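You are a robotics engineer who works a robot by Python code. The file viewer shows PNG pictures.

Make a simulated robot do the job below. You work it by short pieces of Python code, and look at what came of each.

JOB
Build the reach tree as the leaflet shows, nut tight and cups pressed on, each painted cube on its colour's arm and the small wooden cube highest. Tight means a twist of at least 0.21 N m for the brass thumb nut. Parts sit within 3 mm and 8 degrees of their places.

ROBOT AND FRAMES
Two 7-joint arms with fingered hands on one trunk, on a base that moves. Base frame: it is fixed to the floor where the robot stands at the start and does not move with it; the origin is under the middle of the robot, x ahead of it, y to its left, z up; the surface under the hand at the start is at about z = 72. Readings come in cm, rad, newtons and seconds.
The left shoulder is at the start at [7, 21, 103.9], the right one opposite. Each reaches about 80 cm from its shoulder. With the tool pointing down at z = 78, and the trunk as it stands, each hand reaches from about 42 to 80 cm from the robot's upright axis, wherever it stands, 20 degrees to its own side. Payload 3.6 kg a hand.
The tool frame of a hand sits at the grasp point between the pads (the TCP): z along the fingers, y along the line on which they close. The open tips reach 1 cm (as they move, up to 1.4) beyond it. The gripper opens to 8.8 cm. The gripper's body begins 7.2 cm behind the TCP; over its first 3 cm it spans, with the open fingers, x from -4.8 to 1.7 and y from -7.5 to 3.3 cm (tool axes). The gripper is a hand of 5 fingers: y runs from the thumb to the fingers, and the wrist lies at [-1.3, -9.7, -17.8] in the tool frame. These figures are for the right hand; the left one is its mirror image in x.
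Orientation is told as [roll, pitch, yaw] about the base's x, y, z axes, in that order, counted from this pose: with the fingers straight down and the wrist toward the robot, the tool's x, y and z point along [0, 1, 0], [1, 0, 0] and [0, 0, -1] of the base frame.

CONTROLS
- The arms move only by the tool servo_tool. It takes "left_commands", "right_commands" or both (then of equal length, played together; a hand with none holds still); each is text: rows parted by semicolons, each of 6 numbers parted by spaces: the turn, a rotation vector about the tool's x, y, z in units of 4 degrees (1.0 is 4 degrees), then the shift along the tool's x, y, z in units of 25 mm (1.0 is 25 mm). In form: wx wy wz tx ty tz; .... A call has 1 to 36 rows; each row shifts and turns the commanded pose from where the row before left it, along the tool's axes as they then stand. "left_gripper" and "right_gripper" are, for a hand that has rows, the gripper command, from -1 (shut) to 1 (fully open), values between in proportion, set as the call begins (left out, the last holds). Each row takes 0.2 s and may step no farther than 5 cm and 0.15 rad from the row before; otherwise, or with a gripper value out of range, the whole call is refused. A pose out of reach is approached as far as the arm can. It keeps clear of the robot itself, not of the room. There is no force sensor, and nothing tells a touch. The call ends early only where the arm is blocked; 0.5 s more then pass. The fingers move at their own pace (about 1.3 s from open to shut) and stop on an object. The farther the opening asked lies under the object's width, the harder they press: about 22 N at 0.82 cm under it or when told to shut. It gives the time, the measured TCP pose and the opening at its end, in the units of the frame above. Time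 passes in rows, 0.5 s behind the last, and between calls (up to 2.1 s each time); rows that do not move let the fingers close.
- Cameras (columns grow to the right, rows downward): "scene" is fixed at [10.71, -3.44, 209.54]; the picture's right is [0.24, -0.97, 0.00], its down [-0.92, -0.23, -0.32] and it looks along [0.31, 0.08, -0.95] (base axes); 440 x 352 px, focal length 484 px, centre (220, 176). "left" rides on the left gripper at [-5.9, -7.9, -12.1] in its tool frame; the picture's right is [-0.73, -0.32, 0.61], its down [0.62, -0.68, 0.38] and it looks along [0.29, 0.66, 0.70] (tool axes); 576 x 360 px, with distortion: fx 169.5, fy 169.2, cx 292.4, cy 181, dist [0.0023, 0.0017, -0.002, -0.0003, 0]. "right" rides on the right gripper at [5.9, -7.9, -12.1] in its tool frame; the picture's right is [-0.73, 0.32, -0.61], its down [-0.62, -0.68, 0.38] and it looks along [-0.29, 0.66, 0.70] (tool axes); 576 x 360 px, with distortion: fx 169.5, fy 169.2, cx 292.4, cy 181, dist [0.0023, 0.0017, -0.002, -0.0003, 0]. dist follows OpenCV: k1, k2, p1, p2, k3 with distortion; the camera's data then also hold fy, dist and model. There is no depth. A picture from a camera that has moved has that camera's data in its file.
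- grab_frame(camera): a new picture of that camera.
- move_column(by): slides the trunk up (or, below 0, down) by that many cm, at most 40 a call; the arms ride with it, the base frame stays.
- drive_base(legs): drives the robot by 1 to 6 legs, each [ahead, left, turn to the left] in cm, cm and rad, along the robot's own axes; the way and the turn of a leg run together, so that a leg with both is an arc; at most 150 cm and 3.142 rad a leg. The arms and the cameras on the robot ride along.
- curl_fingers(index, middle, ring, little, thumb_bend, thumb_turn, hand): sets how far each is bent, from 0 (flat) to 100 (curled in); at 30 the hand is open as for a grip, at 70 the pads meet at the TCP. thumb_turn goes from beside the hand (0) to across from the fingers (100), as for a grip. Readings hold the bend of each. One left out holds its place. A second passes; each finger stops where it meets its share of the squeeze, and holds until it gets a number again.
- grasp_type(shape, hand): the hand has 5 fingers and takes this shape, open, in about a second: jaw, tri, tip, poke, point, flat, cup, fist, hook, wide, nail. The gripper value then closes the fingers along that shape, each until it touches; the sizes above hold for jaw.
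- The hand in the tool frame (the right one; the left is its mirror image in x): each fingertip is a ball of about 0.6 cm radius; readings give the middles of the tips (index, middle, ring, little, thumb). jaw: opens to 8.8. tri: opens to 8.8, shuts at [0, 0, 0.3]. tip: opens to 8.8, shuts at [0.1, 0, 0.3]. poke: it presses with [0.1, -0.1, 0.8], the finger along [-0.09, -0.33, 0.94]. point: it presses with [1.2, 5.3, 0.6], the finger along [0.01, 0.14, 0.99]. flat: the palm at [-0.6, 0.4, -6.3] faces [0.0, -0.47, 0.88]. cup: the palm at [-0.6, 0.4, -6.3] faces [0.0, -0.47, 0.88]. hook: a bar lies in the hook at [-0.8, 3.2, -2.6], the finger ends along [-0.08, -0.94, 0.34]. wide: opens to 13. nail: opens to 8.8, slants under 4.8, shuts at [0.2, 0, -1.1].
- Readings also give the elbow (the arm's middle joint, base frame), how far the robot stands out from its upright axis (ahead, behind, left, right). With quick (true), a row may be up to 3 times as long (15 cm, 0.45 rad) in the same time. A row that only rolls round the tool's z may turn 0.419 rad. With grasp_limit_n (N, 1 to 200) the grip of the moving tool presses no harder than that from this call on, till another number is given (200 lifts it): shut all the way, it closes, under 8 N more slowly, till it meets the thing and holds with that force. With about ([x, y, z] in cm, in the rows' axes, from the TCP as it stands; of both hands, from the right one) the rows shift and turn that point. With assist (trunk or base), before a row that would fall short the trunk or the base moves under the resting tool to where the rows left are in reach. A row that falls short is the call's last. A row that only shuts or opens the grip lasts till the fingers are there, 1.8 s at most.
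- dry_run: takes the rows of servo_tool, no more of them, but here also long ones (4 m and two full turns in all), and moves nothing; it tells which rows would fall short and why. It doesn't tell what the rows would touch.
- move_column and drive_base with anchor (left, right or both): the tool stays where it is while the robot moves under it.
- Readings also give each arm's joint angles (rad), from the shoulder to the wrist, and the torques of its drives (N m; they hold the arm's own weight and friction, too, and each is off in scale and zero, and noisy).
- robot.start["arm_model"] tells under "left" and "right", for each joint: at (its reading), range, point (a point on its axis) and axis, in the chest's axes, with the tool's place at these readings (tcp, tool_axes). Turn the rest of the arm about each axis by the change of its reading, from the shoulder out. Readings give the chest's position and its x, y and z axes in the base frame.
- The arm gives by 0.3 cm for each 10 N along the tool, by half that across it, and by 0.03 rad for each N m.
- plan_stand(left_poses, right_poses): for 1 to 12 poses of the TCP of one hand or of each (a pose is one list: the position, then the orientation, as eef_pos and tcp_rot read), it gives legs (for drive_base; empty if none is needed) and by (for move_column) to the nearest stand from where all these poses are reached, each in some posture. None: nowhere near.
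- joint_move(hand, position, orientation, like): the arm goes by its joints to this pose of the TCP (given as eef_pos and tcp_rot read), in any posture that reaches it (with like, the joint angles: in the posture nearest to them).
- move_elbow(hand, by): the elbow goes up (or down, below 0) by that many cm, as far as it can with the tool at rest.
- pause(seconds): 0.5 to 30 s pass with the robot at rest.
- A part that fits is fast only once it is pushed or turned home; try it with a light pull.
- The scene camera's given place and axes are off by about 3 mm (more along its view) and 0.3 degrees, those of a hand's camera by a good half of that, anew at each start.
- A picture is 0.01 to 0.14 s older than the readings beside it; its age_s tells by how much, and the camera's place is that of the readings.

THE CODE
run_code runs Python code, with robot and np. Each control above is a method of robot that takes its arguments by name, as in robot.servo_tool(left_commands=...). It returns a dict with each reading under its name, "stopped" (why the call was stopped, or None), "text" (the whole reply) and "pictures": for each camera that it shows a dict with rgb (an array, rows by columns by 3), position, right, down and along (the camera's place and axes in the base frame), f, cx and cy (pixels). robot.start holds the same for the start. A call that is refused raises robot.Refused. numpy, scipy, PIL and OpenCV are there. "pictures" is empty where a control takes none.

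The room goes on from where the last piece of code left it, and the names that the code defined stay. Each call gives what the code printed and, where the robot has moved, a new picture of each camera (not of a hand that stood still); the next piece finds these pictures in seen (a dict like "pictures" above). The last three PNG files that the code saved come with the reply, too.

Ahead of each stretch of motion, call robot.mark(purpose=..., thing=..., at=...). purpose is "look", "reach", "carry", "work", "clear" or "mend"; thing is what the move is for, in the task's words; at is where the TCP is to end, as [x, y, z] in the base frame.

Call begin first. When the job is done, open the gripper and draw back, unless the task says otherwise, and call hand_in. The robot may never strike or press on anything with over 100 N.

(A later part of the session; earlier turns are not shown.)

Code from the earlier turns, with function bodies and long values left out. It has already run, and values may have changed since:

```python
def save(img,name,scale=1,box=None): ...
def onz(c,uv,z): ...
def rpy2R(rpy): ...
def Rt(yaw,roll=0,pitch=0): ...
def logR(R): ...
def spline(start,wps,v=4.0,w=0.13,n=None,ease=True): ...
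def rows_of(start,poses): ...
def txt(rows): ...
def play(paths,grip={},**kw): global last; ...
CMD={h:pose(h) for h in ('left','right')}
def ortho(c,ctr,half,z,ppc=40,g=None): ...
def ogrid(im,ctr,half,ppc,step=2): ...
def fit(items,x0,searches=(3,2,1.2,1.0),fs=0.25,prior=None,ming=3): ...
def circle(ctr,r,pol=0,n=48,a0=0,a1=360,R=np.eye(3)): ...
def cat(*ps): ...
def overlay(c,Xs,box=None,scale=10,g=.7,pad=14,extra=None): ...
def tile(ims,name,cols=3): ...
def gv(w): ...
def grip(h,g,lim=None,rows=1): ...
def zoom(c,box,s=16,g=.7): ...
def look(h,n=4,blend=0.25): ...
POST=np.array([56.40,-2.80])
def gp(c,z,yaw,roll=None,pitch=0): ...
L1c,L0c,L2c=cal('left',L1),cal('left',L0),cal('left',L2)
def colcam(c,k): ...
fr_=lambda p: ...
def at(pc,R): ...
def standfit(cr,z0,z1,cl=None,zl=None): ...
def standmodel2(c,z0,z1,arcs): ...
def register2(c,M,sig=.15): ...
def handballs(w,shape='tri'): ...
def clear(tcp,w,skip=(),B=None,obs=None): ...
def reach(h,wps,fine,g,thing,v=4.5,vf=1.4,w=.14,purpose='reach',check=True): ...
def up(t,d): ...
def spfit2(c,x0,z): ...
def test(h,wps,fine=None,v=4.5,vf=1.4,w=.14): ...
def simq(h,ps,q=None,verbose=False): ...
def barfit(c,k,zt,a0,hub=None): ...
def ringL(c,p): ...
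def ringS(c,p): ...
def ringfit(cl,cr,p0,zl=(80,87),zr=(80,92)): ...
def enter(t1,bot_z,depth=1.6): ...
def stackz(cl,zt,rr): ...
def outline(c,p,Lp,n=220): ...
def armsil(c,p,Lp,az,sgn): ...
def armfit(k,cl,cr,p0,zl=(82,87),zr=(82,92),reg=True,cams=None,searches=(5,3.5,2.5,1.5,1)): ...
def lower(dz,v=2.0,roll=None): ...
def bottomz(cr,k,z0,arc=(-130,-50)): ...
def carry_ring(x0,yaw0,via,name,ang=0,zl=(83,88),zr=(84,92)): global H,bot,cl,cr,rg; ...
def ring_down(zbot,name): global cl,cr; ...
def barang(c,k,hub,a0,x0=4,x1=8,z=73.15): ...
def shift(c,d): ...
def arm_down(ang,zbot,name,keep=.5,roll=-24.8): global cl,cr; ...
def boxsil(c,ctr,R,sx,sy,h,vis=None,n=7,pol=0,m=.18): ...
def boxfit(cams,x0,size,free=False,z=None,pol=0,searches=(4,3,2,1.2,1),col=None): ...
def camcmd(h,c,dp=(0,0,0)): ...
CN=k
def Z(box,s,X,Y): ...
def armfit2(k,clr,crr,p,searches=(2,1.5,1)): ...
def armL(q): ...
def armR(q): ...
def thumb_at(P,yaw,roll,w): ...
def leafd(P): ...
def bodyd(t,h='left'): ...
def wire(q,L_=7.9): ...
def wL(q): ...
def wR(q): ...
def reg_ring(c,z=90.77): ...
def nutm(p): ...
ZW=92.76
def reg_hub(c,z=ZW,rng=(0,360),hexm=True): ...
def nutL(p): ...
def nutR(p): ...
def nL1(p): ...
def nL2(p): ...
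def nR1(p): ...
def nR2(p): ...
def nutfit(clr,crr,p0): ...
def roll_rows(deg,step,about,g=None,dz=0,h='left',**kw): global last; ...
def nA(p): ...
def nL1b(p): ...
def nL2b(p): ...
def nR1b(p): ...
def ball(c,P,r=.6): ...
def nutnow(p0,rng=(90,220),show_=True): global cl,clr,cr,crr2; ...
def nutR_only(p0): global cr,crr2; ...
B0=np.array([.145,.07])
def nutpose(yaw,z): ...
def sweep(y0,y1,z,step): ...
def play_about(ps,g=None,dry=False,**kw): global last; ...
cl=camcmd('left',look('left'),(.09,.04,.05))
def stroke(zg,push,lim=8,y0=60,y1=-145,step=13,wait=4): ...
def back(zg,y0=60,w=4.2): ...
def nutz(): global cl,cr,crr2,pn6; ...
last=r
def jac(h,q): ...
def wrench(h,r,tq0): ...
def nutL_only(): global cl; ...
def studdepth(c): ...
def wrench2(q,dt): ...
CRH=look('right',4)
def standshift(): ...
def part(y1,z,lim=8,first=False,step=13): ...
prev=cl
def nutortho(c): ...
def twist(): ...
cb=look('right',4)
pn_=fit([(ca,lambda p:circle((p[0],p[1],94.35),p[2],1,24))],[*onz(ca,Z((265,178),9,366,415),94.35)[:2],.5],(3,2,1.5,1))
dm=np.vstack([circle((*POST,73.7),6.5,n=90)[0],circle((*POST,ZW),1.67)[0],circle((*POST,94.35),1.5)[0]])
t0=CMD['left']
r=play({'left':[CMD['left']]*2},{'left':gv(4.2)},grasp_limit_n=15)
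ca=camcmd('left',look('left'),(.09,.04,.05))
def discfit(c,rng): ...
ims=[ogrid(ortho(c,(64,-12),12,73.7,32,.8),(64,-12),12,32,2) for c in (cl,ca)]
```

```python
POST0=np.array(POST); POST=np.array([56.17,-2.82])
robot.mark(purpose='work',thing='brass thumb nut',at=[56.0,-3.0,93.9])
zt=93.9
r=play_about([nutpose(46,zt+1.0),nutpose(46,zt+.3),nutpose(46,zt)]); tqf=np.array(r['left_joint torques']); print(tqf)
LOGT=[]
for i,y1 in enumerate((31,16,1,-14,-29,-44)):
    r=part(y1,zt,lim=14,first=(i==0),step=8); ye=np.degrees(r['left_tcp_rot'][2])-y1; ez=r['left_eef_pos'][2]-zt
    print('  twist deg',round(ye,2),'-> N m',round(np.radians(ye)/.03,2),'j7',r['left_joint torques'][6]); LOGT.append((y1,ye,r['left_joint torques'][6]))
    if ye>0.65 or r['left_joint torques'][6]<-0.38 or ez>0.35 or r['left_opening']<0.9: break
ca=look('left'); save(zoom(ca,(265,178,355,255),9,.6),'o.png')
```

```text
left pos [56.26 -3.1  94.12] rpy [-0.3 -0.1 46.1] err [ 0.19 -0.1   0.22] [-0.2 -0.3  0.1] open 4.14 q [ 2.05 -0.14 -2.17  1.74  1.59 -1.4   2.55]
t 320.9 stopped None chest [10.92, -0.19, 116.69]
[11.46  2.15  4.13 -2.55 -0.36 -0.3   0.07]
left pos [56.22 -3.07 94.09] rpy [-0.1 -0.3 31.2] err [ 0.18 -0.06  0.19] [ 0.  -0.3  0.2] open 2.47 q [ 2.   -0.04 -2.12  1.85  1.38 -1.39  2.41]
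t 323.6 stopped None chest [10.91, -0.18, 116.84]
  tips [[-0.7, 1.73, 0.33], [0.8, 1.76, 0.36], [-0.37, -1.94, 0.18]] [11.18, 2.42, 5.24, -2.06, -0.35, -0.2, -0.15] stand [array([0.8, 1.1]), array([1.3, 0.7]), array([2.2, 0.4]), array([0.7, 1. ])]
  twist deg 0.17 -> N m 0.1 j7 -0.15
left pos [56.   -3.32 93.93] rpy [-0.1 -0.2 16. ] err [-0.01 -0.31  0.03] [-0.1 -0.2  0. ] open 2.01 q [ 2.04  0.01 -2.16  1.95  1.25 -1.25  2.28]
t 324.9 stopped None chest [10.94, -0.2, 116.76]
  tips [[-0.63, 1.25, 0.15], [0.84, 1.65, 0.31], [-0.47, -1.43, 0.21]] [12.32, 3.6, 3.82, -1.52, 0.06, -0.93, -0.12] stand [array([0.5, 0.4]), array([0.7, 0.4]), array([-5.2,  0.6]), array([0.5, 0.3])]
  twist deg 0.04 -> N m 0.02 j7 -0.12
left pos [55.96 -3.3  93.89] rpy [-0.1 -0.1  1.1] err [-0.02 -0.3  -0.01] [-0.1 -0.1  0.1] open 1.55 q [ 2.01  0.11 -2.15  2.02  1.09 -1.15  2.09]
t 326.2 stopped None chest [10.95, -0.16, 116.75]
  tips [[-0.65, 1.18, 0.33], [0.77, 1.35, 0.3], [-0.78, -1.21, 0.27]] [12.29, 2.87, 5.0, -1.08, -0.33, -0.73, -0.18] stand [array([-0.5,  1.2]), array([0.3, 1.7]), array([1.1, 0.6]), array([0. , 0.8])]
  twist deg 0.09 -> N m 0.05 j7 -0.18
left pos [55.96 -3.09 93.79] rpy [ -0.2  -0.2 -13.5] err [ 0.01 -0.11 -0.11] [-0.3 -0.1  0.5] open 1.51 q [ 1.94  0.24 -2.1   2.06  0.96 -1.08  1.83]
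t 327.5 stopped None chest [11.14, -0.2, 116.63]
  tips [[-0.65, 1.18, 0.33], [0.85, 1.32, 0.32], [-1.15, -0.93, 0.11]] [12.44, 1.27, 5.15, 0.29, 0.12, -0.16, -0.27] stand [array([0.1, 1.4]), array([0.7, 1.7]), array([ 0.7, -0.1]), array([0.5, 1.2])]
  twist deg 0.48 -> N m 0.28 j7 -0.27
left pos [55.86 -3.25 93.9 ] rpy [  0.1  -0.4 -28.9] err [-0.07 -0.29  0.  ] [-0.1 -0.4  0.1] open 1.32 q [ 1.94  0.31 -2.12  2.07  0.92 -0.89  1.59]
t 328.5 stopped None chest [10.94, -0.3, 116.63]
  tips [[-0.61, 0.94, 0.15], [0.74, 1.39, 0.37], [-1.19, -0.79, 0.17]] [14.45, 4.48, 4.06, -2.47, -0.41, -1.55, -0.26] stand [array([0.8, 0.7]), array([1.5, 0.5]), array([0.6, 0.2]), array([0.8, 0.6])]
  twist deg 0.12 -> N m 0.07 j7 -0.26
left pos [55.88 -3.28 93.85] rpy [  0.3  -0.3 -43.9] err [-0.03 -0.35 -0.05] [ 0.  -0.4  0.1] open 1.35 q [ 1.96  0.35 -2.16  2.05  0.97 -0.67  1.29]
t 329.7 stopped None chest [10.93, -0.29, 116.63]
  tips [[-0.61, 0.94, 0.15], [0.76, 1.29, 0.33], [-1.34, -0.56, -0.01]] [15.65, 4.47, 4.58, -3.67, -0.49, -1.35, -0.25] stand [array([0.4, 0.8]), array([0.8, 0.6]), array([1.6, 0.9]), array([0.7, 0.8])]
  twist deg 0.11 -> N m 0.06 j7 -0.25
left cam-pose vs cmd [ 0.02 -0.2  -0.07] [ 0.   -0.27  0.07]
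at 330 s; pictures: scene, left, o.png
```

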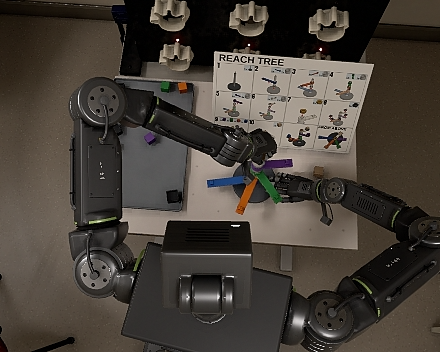

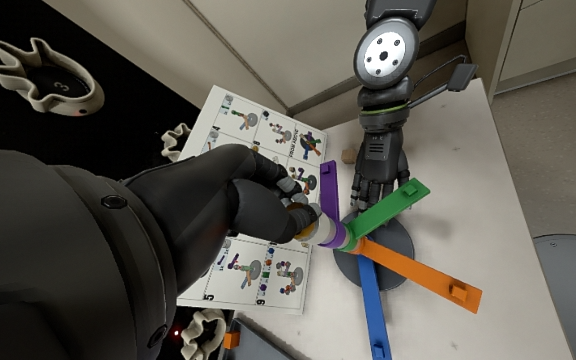

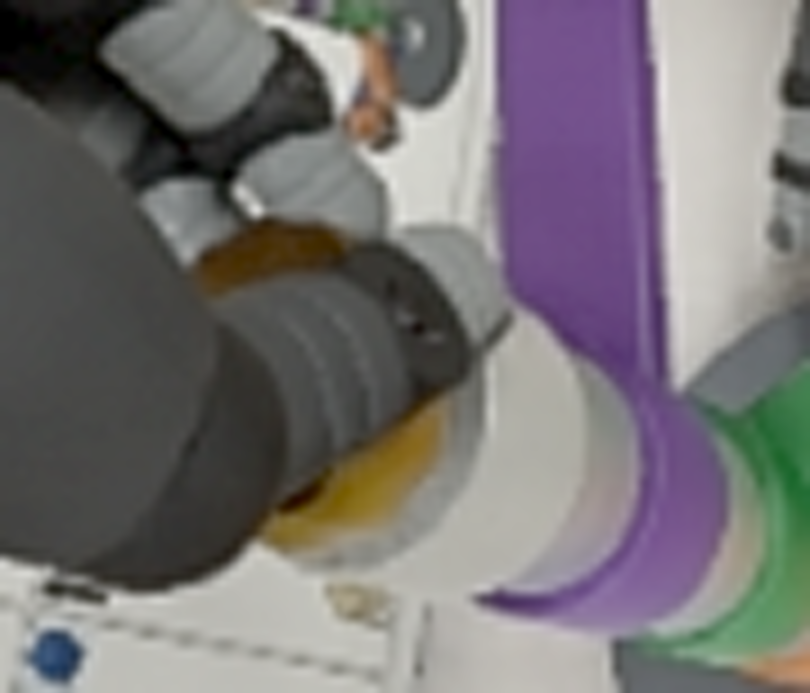

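```python
print(last['left_bend'],last['left_joint torques']); tql=np.array(last['left_joint torques']); rl=last
def side(yaw,roll=-88,z=93.72,back=0,dx=0):
    R=Rt(yaw,roll); c=np.r_[np.array(POST)-B0,z]; return c-R@np.array([-0.05+dx,0.05,0.3+back]),R
p,R=CMD['left']
for roll in (-88,-75):
  for y0 in (20,0,-15):
    A=[(p+[0,0,2.5],R),(p+[0,4,4],Rt(-30,-35)),side(y0,roll,94.5,3.5),side(y0,roll)]+[side(y0-d,roll) for d in (20,40,60)]
    ps=spline(CMD['left'],A,4,.14); print(roll,y0,len(ps),robot.dry_run(left_commands=txt(rows_of(CMD['left'],ps[:36])))['text'].split('\n')[0][:160]); simq('left',ps,verbose=True)
```

```text
[69.0, 64.0, 100.0, 100.0, 66.0, 94.0] [15.65, 4.47, 4.58, -3.67, -0.49, -1.35, -0.25]
-88 20 24 every row is in reach
q [ 0.97  0.63 -1.43  1.44 -0.23  0.8   2.77] e 0.0 elbow [ 39.88  36.26 102.09] maxstep 0.42 min|q6| 0.00 min elbow z 89
-88 0 23 every row is in reach
q [ 1.36  0.34 -2.07  1.03  0.28  1.3   2.51] e 0.0 elbow [ 46.53  28.33 109.03] maxstep 0.33 min|q6| 0.05 min elbow z 94
-88 -15 22 left hand would fall short: row 21, 22 (row 21: joint 5, 6 at its end (1 is at the shoulder); short by 0.1 cm and 0.122 rad; no clear posture reaches the last p
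q [ 1.14  0.35 -1.55  1.02  2.82 -1.37 -0.33] e 3.33 elbow [ 44.91  28.38 104.5 ] maxstep 0.32 min|q6| 0.18 min elbow z 97
-75 20 23 every row is in reach
q [ 1.28  0.66 -1.77  1.55 -0.07  0.64  2.62] e 0.0 elbow [ 42.34  37.29 108.66] maxstep 0.47 min|q6| 0.02 min elbow z 96
-75 0 21 every row is in reach
q [ 1.52  0.35 -2.21  1.17  0.28  1.14  2.39] e 0.0 elbow [ 47.16  29.05 113.45] maxstep 0.31 min|q6| 0.07 min elbow z 98
-75 -15 21 left hand would fall short: row 21 (row 21: joint 5, 6 at its end (1 is at the shoulder); short by 0.1 cm and 0.07 rad; no clear posture reaches the last pose f
q [ 1.27  0.32 -1.69  1.    2.82 -1.37 -0.47] e 1.6 elbow [ 46.32  27.54 107.61] maxstep 0.51 min|q6| 0.13 min elbow z 100
at 330 s; pictures: scene
```

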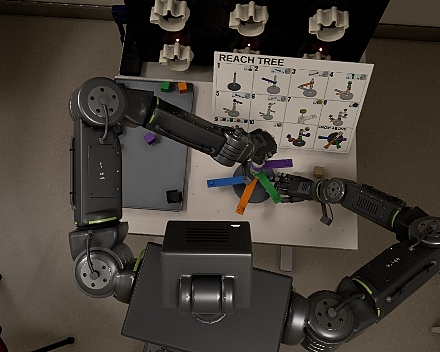

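```python
robot.mark(purpose='mend',thing='brass thumb nut, side pinch for the last twist',at=[round(float(x),1) for x in side(-5,-85)[0]])
r=robot.grasp_type(shape='tip',hand='left'); last=r; print(r['left_fingertips'],r['left_bend'],r['left_joint torques'],np.degrees(r['left_tcp_rot']))
print('was exerted',wrench2(rl['left_joint angles'],tql-np.array(r['left_joint torques'])))
ca=camcmd('left',look('left'),(.17,.08,.05)); studdepth(ca); print(ca['position'])
p,R=CMD['left']
A=[(p+[0,1,2.0],Rt(-42,-8)),(p+[0,3.5,2.5],Rt(-28,-42)),side(-5,-85,94.0,3.2)]
ps=spline(CMD['left'],A,4,.14)+spline(A[-1],[side(-5,-85,93.75,1.6)],n=2)
q=None
for i in range(0,len(ps),2): q=simq('left',ps[i:i+2],q,verbose=True)
print(robot.dry_run(left_commands=txt(rows_of(CMD['left'],ps+spline(side(-5,-85),[side(-55,-85)],n=8))))['text'][:200])
save(overlay(ca,dm,scale=3,box=(230,120,490,360)),'o.png')
```

```text
[[-0.14, 4.79, 0.24], [0.74, -0.33, -3.71], [2.13, -0.63, -4.89], [3.09, -0.65, -5.41], [-0.32, -4.75, 0.21]] [33.0, 91.0, 97.0, 98.0, 34.0, 96.0] [12.0, 0.61, 6.27, -1.99, -0.31, 0.23, 0.01] [  0.29  -0.52 -44.  ]
was exerted [ 1.24 11.42  7.43 -0.08  0.05 -0.05]
left cam-pose vs cmd [0.09 0.15 0.09] [-0.31 -0.36 -0.05]
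hole [56.07 -2.74  0.53] stud [56.07 -2.75  0.37] offset [-0.01 -0.01]
[ 46.52  -1.7  105.86]
q [ 2.    0.48 -2.18  2.04  1.18 -0.49  1.18] e 0.01 elbow [ 44.12  33.01 126.92] maxstep 0.11 min|q6| 0.49 min elbow z 127
q [ 1.94  0.61 -2.19  2.03  1.29 -0.33  1.17] e 0.01 elbow [ 43.01  36.58 124.69] maxstep 0.08 min|q6| 0.33 min elbow z 125
q [ 1.89  0.71 -2.23  2.02  1.56 -0.15  1.02] e 0.01 elbow [ 41.79  39.12 122.9 ] maxstep 0.18 min|q6| 0.15 min elbow z 123
q [ 1.58  0.86 -1.98  2.02  1.31 -0.1   1.22] e 0.01 elbow [ 39.76  42.46 115.7 ] maxstep 0.24 min|q6| 0.07 min elbow z 116
q [ 1.11  0.93 -1.57  2.01  1.08 -0.07  1.38] e 0.01 elbow [ 36.22  43.83 107.47] maxstep 0.24 min|q6| 0.07 min elbow z 107
q [ 0.67  0.88 -1.2   1.99  0.98  0.    1.43] e 0.01 elbow [ 31.96  42.92 100.38] maxstep 0.23 min|q6| 0.00 min elbow z 100
q [ 0.56  0.82 -1.1   1.97  0.97 -0.01  1.41] e 0.0 elbow [30.85 41.74 98.06] maxstep 0.08 min|q6| 0.01 min elbow z 98
q [ 0.53  0.79 -1.07  1.97  0.95 -0.03  1.4 ] e 0.0 elbow [30.7  40.99 97.15] maxstep 0.03 min|q6| 0.03 min elbow z 97
every row is in reach
left fingertips at the last pose, as now bent (base frame): [[59.1, -7.0, 93.9], [59.4, -0.3, 93.5], [60.0, 0.5, 92.2], [60.6, 0.9, 91.3], [53.4, 1.3, 93.9]]
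at 331 s; pictures: scene, left, o.png
```

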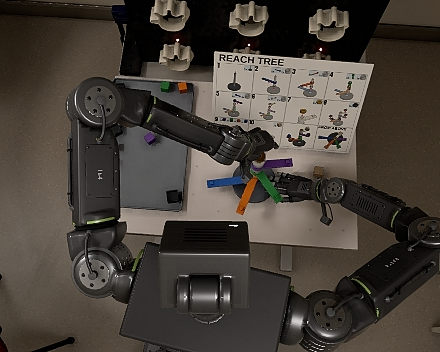

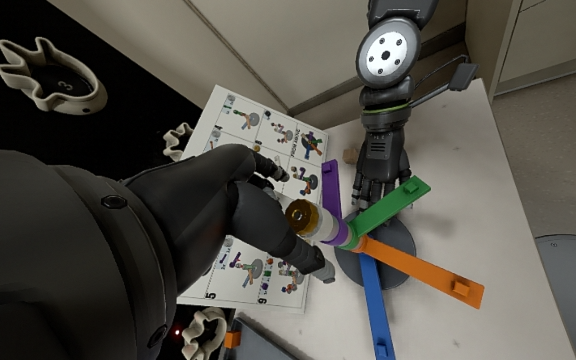

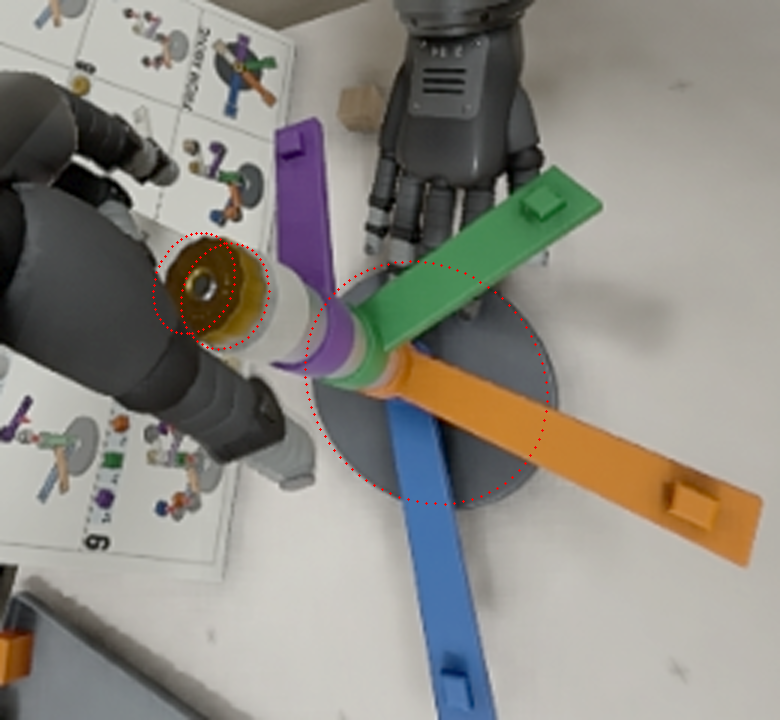

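```python
p,R=CMD['left']
for y0,roll in ((25,-85),(18,-80)):
    A=[(p+[0,1,2.0],Rt(-38,-6)),(p+[0,3.5,2.5],Rt(0,-30)),side(y0,roll,94.0,3.2)]
    ps=spline(CMD['left'],A,4,.14)+spline(A[-1],[side(y0,roll,93.75,1.6)],n=2)+spline(side(y0,roll),[side(-20,roll)],n=8)
    q=None
    for i in range(0,len(ps),2): q=simq('left',ps[i:i+2],q,verbose=True)
    print(len(ps),robot.dry_run(left_commands=txt(rows_of(CMD['left'],ps)))['text'][:200])
```

```text
q [ 1.98  0.46 -2.14  2.08  1.04 -0.65  1.37] e 0.0 elbow [ 44.51  32.35 126.66] maxstep 0.08 min|q6| 0.64 min elbow z 127
q [ 1.89  0.56 -2.07  2.14  0.88 -0.75  1.66] e 0.0 elbow [ 44.05  35.06 124.12] maxstep 0.15 min|q6| 0.70 min elbow z 124
q [ 1.8   0.64 -2.    2.21  0.75 -0.85  1.94] e 0.0 elbow [ 43.44  37.16 121.6 ] maxstep 0.14 min|q6| 0.80 min elbow z 122
q [ 1.69  0.71 -1.94  2.28  0.58 -0.94  2.2 ] e 0.0 elbow [ 42.59  39.01 118.64] maxstep 0.13 min|q6| 0.91 min elbow z 119
q [ 1.47  0.8  -1.87  2.33  0.21 -0.93  2.46] e 0.0 elbow [ 40.78  41.14 113.54] maxstep 0.19 min|q6| 0.93 min elbow z 114
q [ 1.22  0.84 -1.79  2.34 -0.18 -0.95  2.73] e 0.0 elbow [ 38.62  42.05 108.43] maxstep 0.19 min|q6| 0.94 min elbow z 108
q [ 0.92  0.84 -1.64  2.3  -0.54 -0.96  2.96] e 0.0 elbow [ 35.67  41.82 102.79] maxstep 0.19 min|q6| 0.96 min elbow z 103
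q [ 0.46  0.76 -1.26  2.24 -0.77 -0.84  2.96] e 0.0 elbow [29.24 40.16 95.46] maxstep 0.32 min|q6| 0.84 min elbow z 95
q [ 0.48  0.7  -1.26  2.19 -0.76 -0.85  2.95] e 0.02 elbow [30.02 38.76 94.7 ] maxstep 0.03 min|q6| 0.84 min elbow z 95
q [ 0.53  0.72 -1.25  2.12 -0.7  -0.6   2.96] e 0.02 elbow [31.14 39.23 95.77] maxstep 0.17 min|q6| 0.60 min elbow z 95
q [ 0.57  0.77 -1.19  2.03 -0.63 -0.26  2.96] e 0.01 elbow [31.55 40.32 97.06] maxstep 0.18 min|q6| 0.26 min elbow z 96
q [ 0.64  0.76 -1.18  1.9  -0.57  0.08  2.96] e 0.0 elbow [33.01 40.31 98.17] maxstep 0.17 min|q6| 0.08 min elbow z 98
q [ 0.71  0.74 -1.19  1.78 -0.54  0.32  2.96] e 0.0 elbow [34.55 39.61 98.81] maxstep 0.16 min|q6| 0.24 min elbow z 99
26 every row is in reach
left fingertips at the last pose, as now bent (base frame): [[60.8, -4.6, 93.9], [57.3, 1.1, 93.5], [57.3, 2.1, 92.1], [57.5, 2.7, 91.3], [51.5, -1.1, 93.9]]
q [ 1.98  0.46 -2.14  2.08  1.04 -0.65  1.37] e 0.0 elbow [ 44.51  32.36 126.65] maxstep 0.08 min|q6| 0.64 min elbow z 127
q [ 1.89  0.56 -2.07  2.15  0.88 -0.75  1.67] e 0.0 elbow [ 44.05  35.08 124.1 ] maxstep 0.15 min|q6| 0.70 min elbow z 124
q [ 1.8   0.64 -2.    2.21  0.75 -0.85  1.94] e 0.0 elbow [ 43.43  37.18 121.57] maxstep 0.14 min|q6| 0.80 min elbow z 122
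q [ 1.69  0.72 -1.94  2.27  0.58 -0.92  2.2 ] e 0.0 elbow [ 42.51  39.13 118.57] maxstep 0.13 min|q6| 0.91 min elbow z 119
q [ 1.47  0.82 -1.86  2.32  0.22 -0.88  2.45] e 0.0 elbow [ 40.44  41.52 113.48] maxstep 0.18 min|q6| 0.88 min elbow z 113
q [ 1.2   0.87 -1.76  2.32 -0.17 -0.84  2.72] e 0.0 elbow [ 37.92  42.68 108.32] maxstep 0.20 min|q6| 0.84 min elbow z 108
q [ 0.85  0.87 -1.54  2.27 -0.54 -0.81  2.96] e 0.0 elbow [ 34.25  42.58 102.19] maxstep 0.22 min|q6| 0.81 min elbow z 102
q [ 0.7   0.82 -1.42  2.23 -0.61 -0.78  2.95] e 0.01 elbow [32.82 41.56 99.4 ] maxstep 0.15 min|q6| 0.77 min elbow z 99
q [ 0.73  0.76 -1.43  2.16 -0.59 -0.72  2.95] e 0.0 elbow [34.16 40.02 98.87] maxstep 0.06 min|q6| 0.72 min elbow z 99
q [ 0.76  0.81 -1.4   2.09 -0.56 -0.42  2.96] e 0.0 elbow [ 34.19  41.17 100.22] maxstep 0.15 min|q6| 0.42 min elbow z 100
q [ 0.8   0.82 -1.36  1.98 -0.53 -0.12  2.96] e 0.0 elbow [ 34.69  41.39 101.01] maxstep 0.15 min|q6| 0.12 min elbow z 101
q [ 0.84  0.79 -1.34  1.85 -0.51  0.17  2.96] e 0.0 elbow [ 35.8   40.76 101.47] maxstep 0.15 min|q6| 0.03 min elbow z 101
q [ 0.85  0.78 -1.34  1.82 -0.51  0.24  2.96] e 0.0 elbow [ 36.13  40.51 101.54] maxstep 0.06 min|q6| 0.24 min elbow z 102
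25 every row is in reach
left fingertips at the last pose, as now bent (base frame): [[60.8, -4.6, 93.9], [57.3, 1.1, 93.8], [57.4, 2.2, 92.6], [57.6, 2.9, 91.8], [51.5, -1.1, 93.9]]
at 331 s; pictures: scene
```

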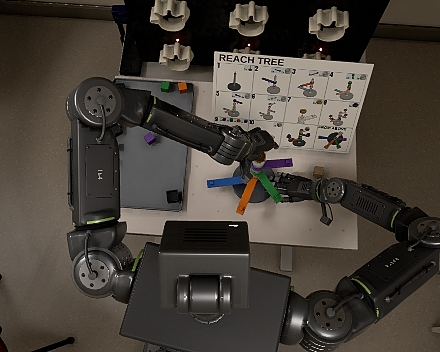

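```python
y0,roll=20,-82
A=[(p+[0,1,2.0],Rt(-38,-6)),(p+[0,3.5,2.5],Rt(-6,-34)),side(y0,roll,94.0,3.2)]
r=reach('left',A,[side(y0,roll,93.75,1.2)],gv(4.4),None,v=4,vf=1.2)
if r:
    print(r['left_fingertips'],r['left_bend'],r['left_joint torques'])
    ca=camcmd('left',look('left'),(.15,.07,.05))
    ex2=np.vstack([circle((*POST,94.33),1.48)[0],circle((*POST,93.13),1.48)[0],circle((*POST,90.76),1.67)[0],circle((*POST,94.46),.33,n=12)[0]])
    T=[ca['tcp'][0]+ca['tcp'][1]@np.array(r['left_fingertips'][i]) for i in (0,4)]; print(T)
    save(overlay(ca,ex2,scale=9,box=(255,165,365,275),extra=np.vstack([ball(ca,P) for P in T])),'o.png')
```

```text
17 rows: every row is in reach
left pos [55.63 -1.52 94.03] rpy [-82.   -0.1  20. ] err [ 0.16 -0.02  0.12] [ 0.  -0.1 -0. ] open 4.29 q [ 0.52  0.73 -1.25  2.19 -0.64 -0.75  2.85]
t 335.6 stopped None chest [11.01, -0.09, 116.79]
  elbow [30.73, 39.63, 95.84] tips [[-0.01, 2.87, 0.26], [0.8, -0.32, -3.99], [-0.05, -2.95, 0.34]]
[[-0.01, 2.87, 0.26], [0.8, -0.32, -3.99], [2.13, -0.51, -4.68], [3.03, -0.72, -5.17], [-0.05, -2.95, 0.34]] [50.0, 93.0, 95.0, 96.0, 51.0, 100.0] [6.79, 2.6, 4.84, 3.65, -0.62, 0.31, 0.03]
left cam-pose vs cmd [0.09 0.03 0.19] [-0.05 -0.15 -0.03]
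[array([58.4 , -0.7 , 93.94]), array([52.96, -2.77, 93.96])]
at 336 s; pictures: scene, left, o.png
```

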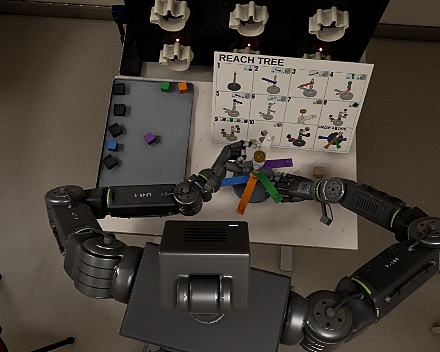

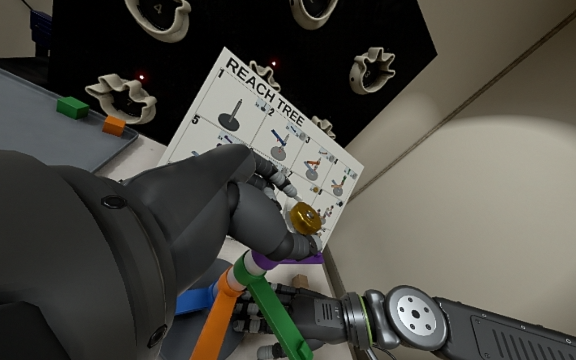

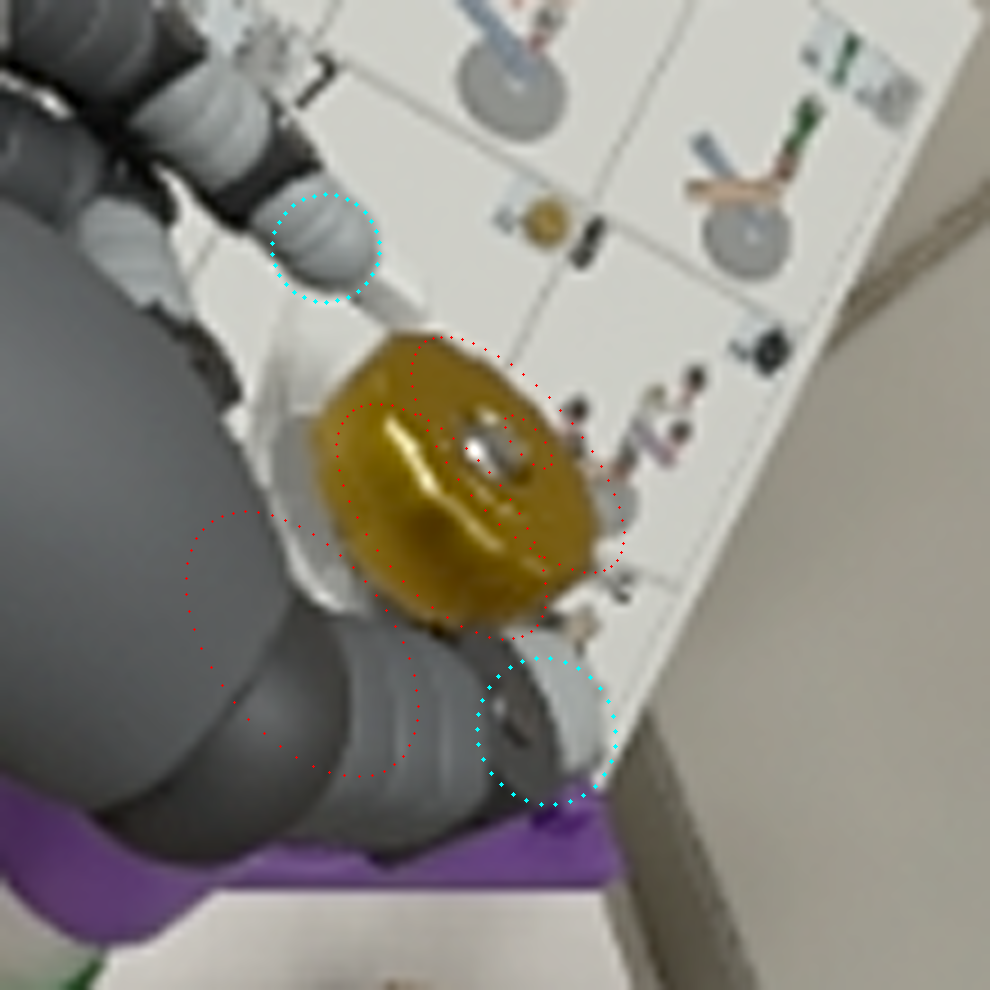

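```python
v=ca['position']-np.r_[POST,94]; az=np.degrees(np.arctan2(v[1],v[0]))
def nS(p): return cat(circle(p,1.47,-1,20,az+100,az+260),circle(p-np.array([0,0,1.2]),1.47,-1,24,az-80,az+80))
f=fit([(colcam(ca,'brass'),nS)],[*POST,94.2],(4,3,2,1.5,1),prior=lambda p:(p-[56.2,-2.76,94.3])/[.1,.1,.15]*.4); print(f[:3]); NC=f[0]
print('in tool',ca['tcp'][1].T@(NC-[0,0,.6]-ca['tcp'][0]))
save(overlay(ca,nS(NC)[0],scale=12,box=(280,190,335,245)),'o.png')
```

```text
(array([56.24, -2.64, 94.12]), 0.14141346682694195, 41)
in tool [0.25 0.17 1.39]
at 336 s; pictures: o.png
```

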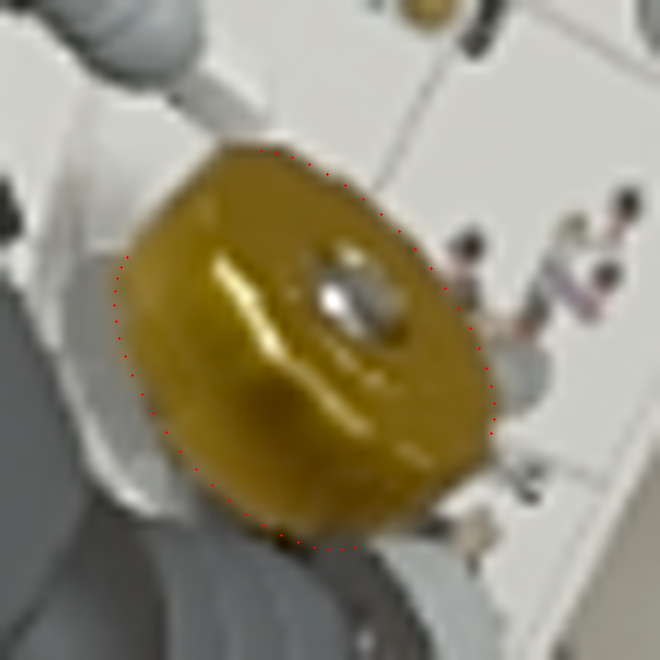

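```python
CC=CMD['left'][0]+CMD['left'][1]@np.array([.28,.15,1.39])
def side2(yaw):
    R=Rt(yaw,roll); return CC-R@np.array([-.03,0,.3]),R
def tw(r,h='left'): return np.degrees(logR(rpy2R(r[h+'_tcp_rot'])@CMD[h][1].T))
robot.mark(purpose='work',thing='brass thumb nut',at=[round(float(x),1) for x in side2(0)[0]])
r=play({'left':spline(CMD['left'],[side2(20)],n=2)}); print(tw(r),r['left_joint torques']); tq_s=np.array(r['left_joint torques'])
r=grip('left',-1,14); print(tw(r),r['left_joint torques'],'exerted',wrench2(r['left_joint angles'],np.array(r['left_joint torques'])-tq_s))
if r['left_opening']>1.0:
  for y1 in (12,4,-4,-12):
    r=play({'left':spline(CMD['left'],[side2(y1)],n=2)}); t_=tw(r)
    print('  twist',t_,'-> N m',round(np.radians(t_[2])/.03,2),r['left_joint torques'],[r['left_fingertips'][i] for i in (0,4)],standshift()[:2])
    if t_[2]>0.65 or r['left_opening']<1.0: break
ca=look('left'); save(zoom(ca,(255,165,365,275),8,.6),'o.png')
```

```text
left pos [56.15 -2.51 93.5 ] rpy [-82.1  -0.1  20. ] err [ 0.19 -0.08  0.05] [-0.1 -0.1 -0. ] open 4.29 q [ 0.47  0.68 -1.19  2.16 -0.62 -0.72  2.8 ]
t 336.6 stopped None chest [11.01, -0.09, 116.75]
[-0.06 -0.14 -0.  ] [7.18, 1.93, 5.11, 3.54, -0.46, 0.32, -0.02]
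left pos [56.15 -2.56 93.52] rpy [-82.1  -0.1  20. ] err [ 0.19 -0.13  0.07] [-0.1 -0.1 -0. ] open 2.58 q [ 0.47  0.68 -1.19  2.16 -0.62 -0.72  2.79]
t 338.6 stopped None chest [11.01, -0.11, 116.75]
  tips [[-0.08, 1.65, 0.33], [0.73, -0.29, -4.59], [2.13, -0.68, -5.07], [2.98, -0.74, -5.61], [-0.01, -2.07, 0.16]]
[-0.06 -0.14 -0.  ] [6.97, 2.65, 4.2, 3.35, -0.49, 0.26, 0.0] exerted [-1.96  1.66 -0.75 -0.07 -0.05  0.05]
left pos [56.24 -2.43 93.53] rpy [-81.9  -0.3  12.4] err [ 0.24 -0.01  0.08] [ 0.2 -0.3  0.4] open 2.54 q [ 0.5   0.73 -1.18  2.12 -0.55 -0.53  2.78]
t 339.6 stopped None chest [11.03, -0.1, 116.75]
  twist [ 0.19 -0.31  0.43] -> N m 0.25 [7.5, 2.92, 4.59, 3.4, -0.34, 0.26, -0.07] [[-0.06, 1.6, 0.24], [-0.07, -2.19, 0.34]] [array([0.3, 0.1]), array([ 0.5, -0.2])]
left pos [56.15 -2.65 93.6 ] rpy [-82.1  -0.3   4.4] err [ 0.11 -0.24  0.15] [-0.1 -0.3  0.4] open 2.42 q [ 0.55  0.76 -1.17  2.06 -0.45 -0.33  2.74]
t 340.7 stopped None chest [11.05, -0.13, 116.78]
  twist [-0.08 -0.29  0.35] -> N m 0.21 [8.48, 3.87, 5.44, 3.35, -0.23, 0.33, 0.0] [[0.06, 1.67, 0.32], [0.04, -2.09, 0.2]] [array([ 0.3, -0.1]), array([1.7, 0.9])]
left pos [56.17 -2.65 93.59] rpy [-82.   -0.3  -3.9] err [ 0.08 -0.24  0.14] [-0.1 -0.3  0.1] open 2.37 q [ 0.64  0.78 -1.21  1.99 -0.34 -0.13  2.69]
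t 341.8 stopped None chest [11.01, -0.13, 116.82]
  twist [-0.07 -0.34  0.1 ] -> N m 0.06 [9.48, 4.5, 6.1, 2.59, 0.01, 0.17, 0.07] [[0.06, 1.67, 0.32], [0.04, -2.09, 0.2]] [array([-0.5,  0.5]), array([1.2, 0.6])]
left pos [56.33 -2.71 93.39] rpy [-82.2  -0.2 -11.6] err [ 0.2  -0.29 -0.06] [-0.3 -0.2  0.4] open 2.34 q [ 0.74  0.79 -1.29  1.9  -0.29  0.06  2.7 ]
t 342.8 stopped None chest [11.0, -0.08, 116.82]
  twist [-0.26 -0.18  0.43] -> N m 0.25 [9.77, 4.07, 5.6, 2.02, 0.02, 0.31, 0.0] [[0.01, 1.6, 0.3], [0.04, -2.13, 0.15]] [array([-0.8,  1.2]), array([0.8, 1.2])]
left cam-pose vs cmd [0.14 0.01 0.05] [-0.23 -0.1   0.35]
at 343 s; pictures: scene, left, o.png
```

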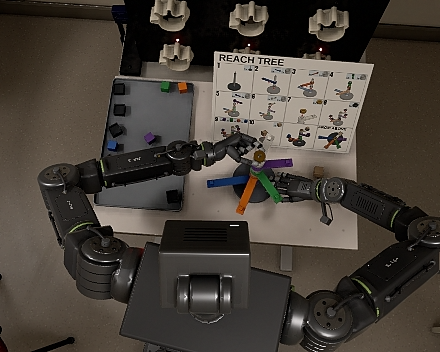

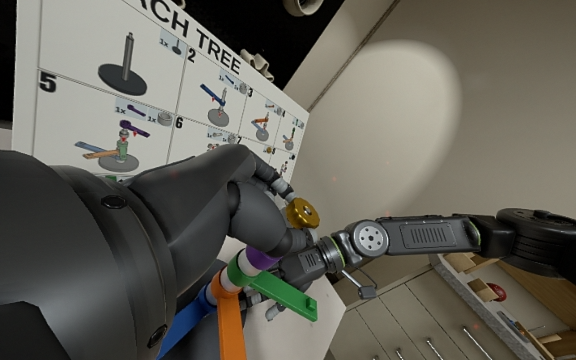

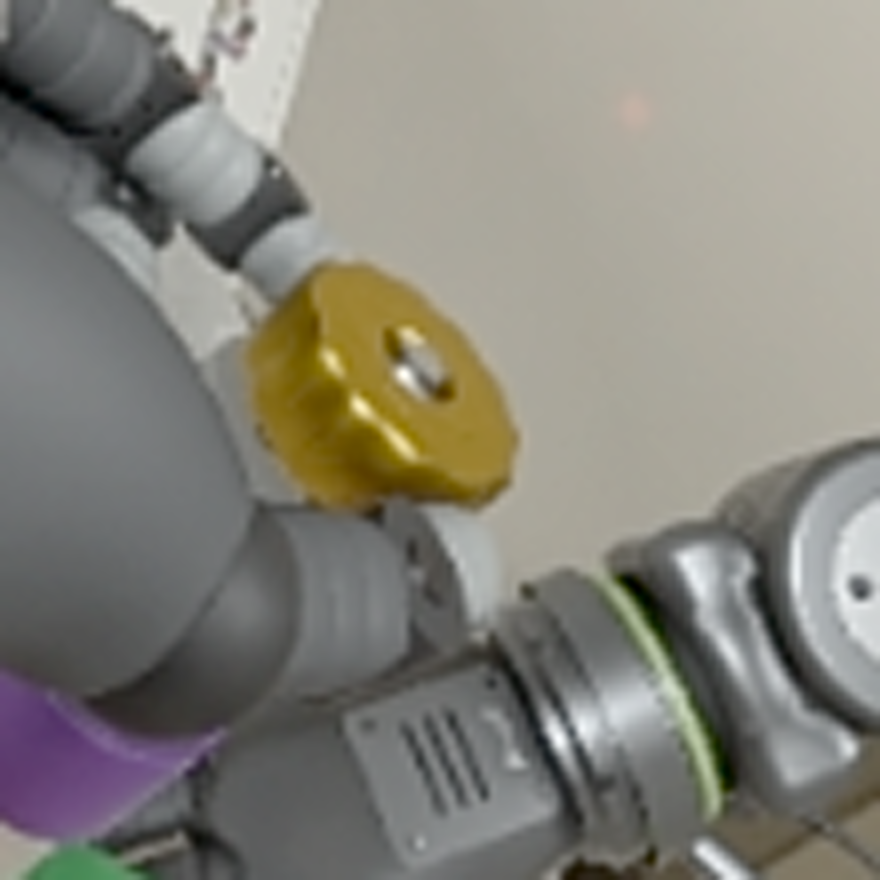

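```python
cA=ca
r=play({'left':[CMD['left']]*2+spline(CMD['left'],[side2(-17)],n=2)},{'left':-1},grasp_limit_n=24); t_=tw(r)
print('  twist',t_,'-> N m',round(np.radians(t_[2])/.03,2),r['left_joint torques'],[r['left_fingertips'][i] for i in (0,4)]); cB=look('left',3)
if r['left_opening']>1.5:
    r=play({'left':spline(CMD['left'],[side2(-22)],n=2)}); t_=tw(r)
    print('  twist',t_,'-> N m',round(np.radians(t_[2])/.03,2),r['left_joint torques'],[r['left_fingertips'][i] for i in (0,4)],standshift()[:2])
cC=look('left',3); rl=r
tile([zoom(c,(275,185,330,240),11,.6) for c in (cA,cB,cC)],'o.png',3)
```

```text
left pos [56.38 -2.69 93.36] rpy [-81.9   0.1 -16.5] err [ 0.23 -0.27 -0.09] [0.1 0.  0.5] open 2.07 q [ 0.82  0.78 -1.34  1.84 -0.28  0.17  2.72]
t 344.2 stopped None chest [11.08, -0.1, 116.82]
  twist [0.14 0.02 0.5 ] -> N m 0.29 [10.84, 2.53, 7.12, 2.94, 0.19, 0.85, -0.05] [[-0.09, 1.63, 0.28], [0.0, -2.13, 0.3]]
left cam-pose vs cmd [0.12 0.01 0.01] [-0.01  0.04  0.52]
left pos [56.43 -2.61 93.45] rpy [-82.   -0.3 -21.3] err [ 0.25 -0.18 -0.  ] [-0.1 -0.3  0.7] open 2.0 q [ 0.88  0.77 -1.39  1.78 -0.25  0.28  2.71]
t 345.2 stopped None chest [11.06, -0.09, 116.77]
  twist [-0.12 -0.32  0.69] -> N m 0.4 [10.74, 2.88, 6.37, 2.61, 0.25, 0.8, -0.08] [[0.08, 1.6, 0.34], [0.08, -2.18, 0.25]] [array([-0.6,  0.6]), array([0.9, 1.7])]
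left cam-pose vs cmd [0.15 0.14 0.17] [-0.11 -0.49  0.85]
at 345 s; pictures: scene, left, o.png
```

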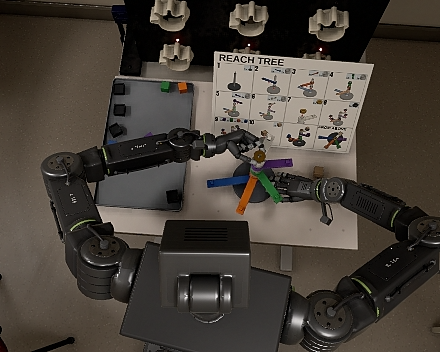

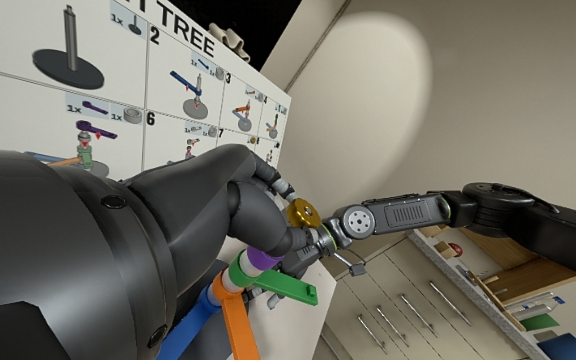

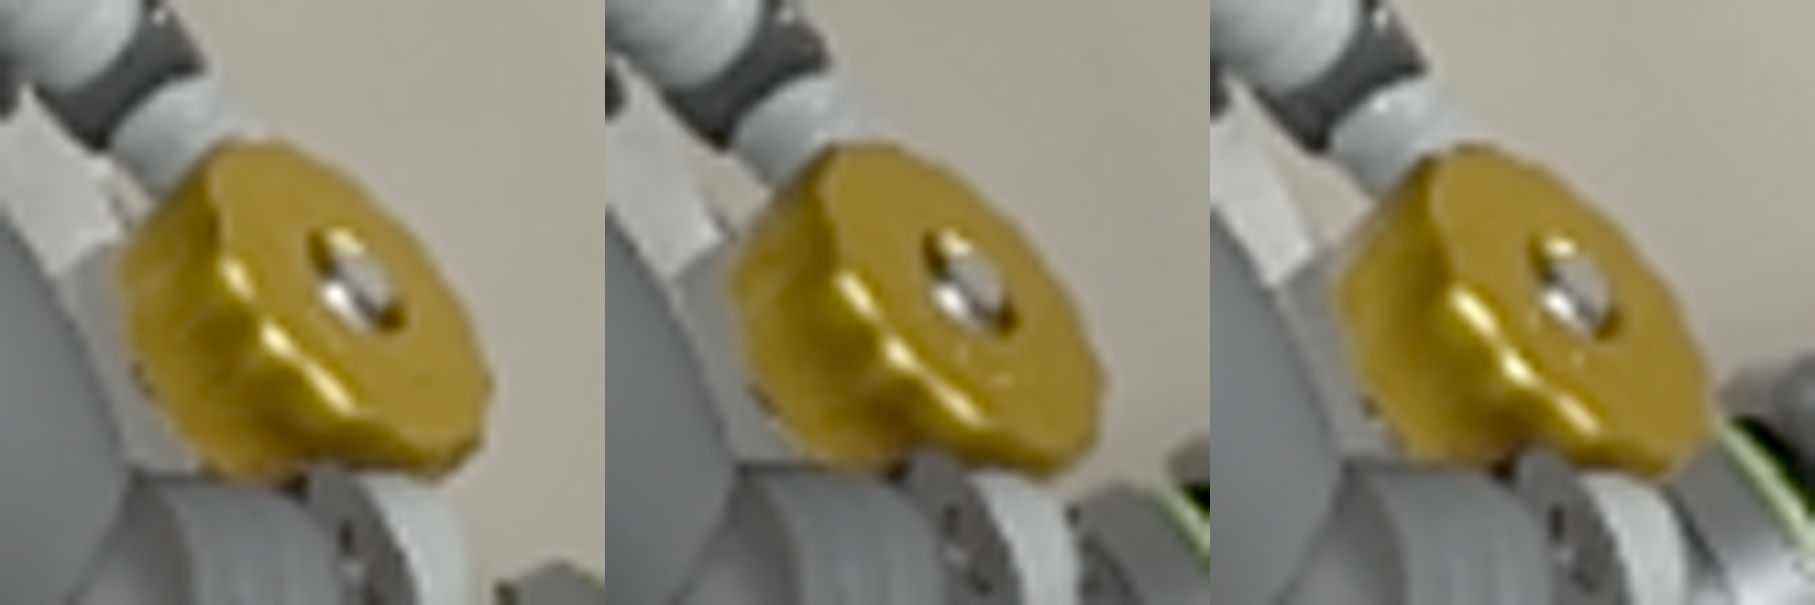

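```python
robot.mark(purpose='clear',thing='brass thumb nut',at=[round(float(x),1) for x in CMD['left'][0]])
r=grip('left',gv(4.6),14); t_=tw(r); print('unloaded',t_,r['left_joint torques'],'was exerted',wrench2(rl['left_joint angles'],np.array(rl['left_joint torques'])-np.array(r['left_joint torques'])))
cD=look('left',3)
im=ortho(CN,(46,20),5,74.2,70,.5); im2=ortho(L1c,(62,36),22,74.2,22,.5)
tile([ogrid(im,(46,20),5,70,1),ogrid(im2,(62,36),22,22,4)],'o.png',2)
```

```text
left pos [56.25 -2.45 93.52] rpy [-81.9  -0.5 -21.9] err [ 0.07 -0.02  0.07] [-0.1 -0.5  0.1] open 4.68 q [ 0.89  0.77 -1.39  1.77 -0.25  0.3   2.72]
t 346.9 stopped None chest [11.06, 0.04, 116.86]
  tips [[-0.05, 2.95, 0.27], [0.72, -0.36, -3.97], [2.1, -0.57, -4.72], [3.11, -0.7, -5.25], [0.01, -2.94, 0.31]]
unloaded [-0.08 -0.52  0.06] [10.39, 2.34, 6.29, 2.3, 0.23, 0.29, 0.03] was exerted [-0.86  2.58  1.01 -0.02 -0.09 -0.37]
left cam-pose vs cmd [0.16 0.19 0.11] [-0.09 -0.42  0.04]
at 347 s; pictures: scene, left, o.png
```

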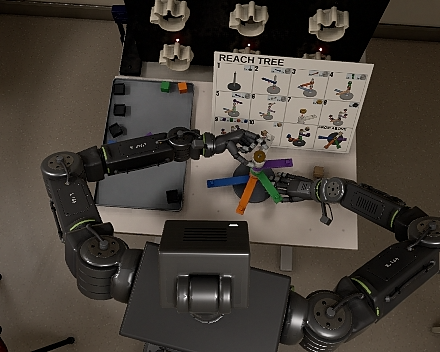

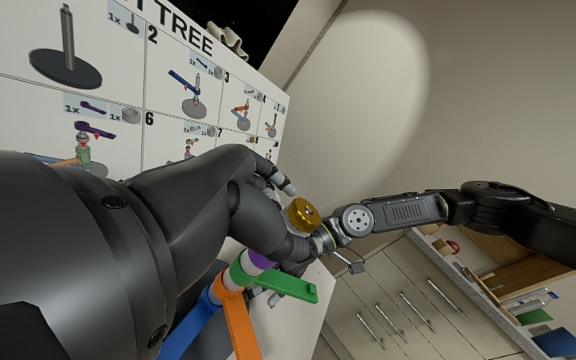

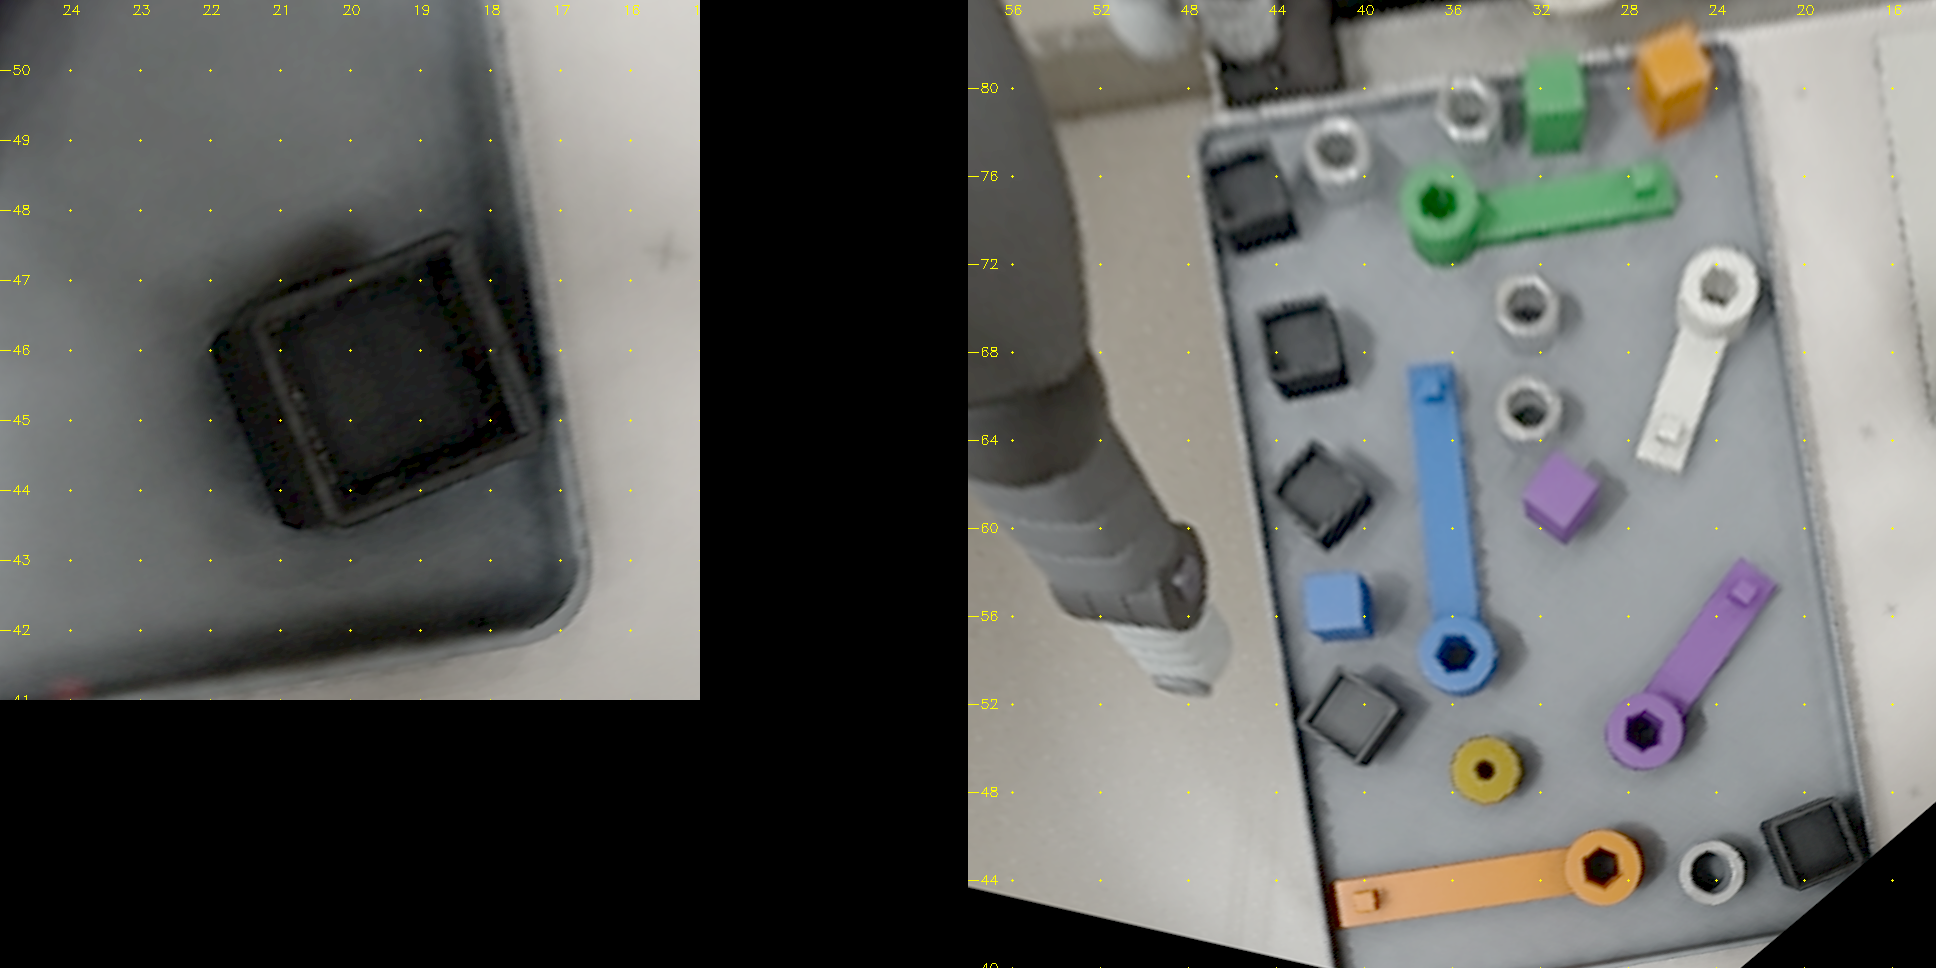

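```python
p,R=CMD['left']; c1=np.array([45.62,19.45]); t=gp(c1,73.55,21,0)
A=[(p+R@np.array([0,0,-3.5])+[0,0,.5],R),(np.array([53,11,90.]),Rt(0,-48)),(np.array([47,18.5,82.]),Rt(18,-8))]
ps=test('left',A,[up(t,3.0)]); q=None
for i in range(0,len(ps),3): q=simq('left',ps[i:i+3],q,verbose=True)
```

```text
17 every row is in reach
q [ 1.05  0.99 -1.57  1.94 -0.33  0.15  2.82] e 0.01 elbow [ 34.44  45.09 107.39] maxstep 0.14 min|q6| 0.15 min elbow z 103
q [ 1.62  1.11 -2.26  2.23 -0.29 -0.31  2.77] e 0.01 elbow [ 33.65  47.38 115.87] maxstep 0.26 min|q6| 0.00 min elbow z 110
q [ 1.8   1.03 -2.52  2.4   0.02 -0.77  2.49] e 0.0 elbow [ 35.1   46.41 118.62] maxstep 0.16 min|q6| 0.46 min elbow z 117
q [ 1.69  0.86 -2.52  2.45  0.2  -1.26  2.42] e 0.0 elbow [ 39.2   43.15 117.19] maxstep 0.17 min|q6| 0.93 min elbow z 117
q [ 1.6   0.75 -2.53  2.39  0.25 -1.37  2.46] e 0.16 elbow [ 41.42  40.7  115.25] maxstep 0.07 min|q6| 1.33 min elbow z 115
q [ 1.54  0.7  -2.53  2.32  0.29 -1.37  2.46] e 0.79 elbow [ 42.23  39.51 113.78] maxstep 0.04 min|q6| 1.37 min elbow z 114
at 347 s; pictures: scene
```

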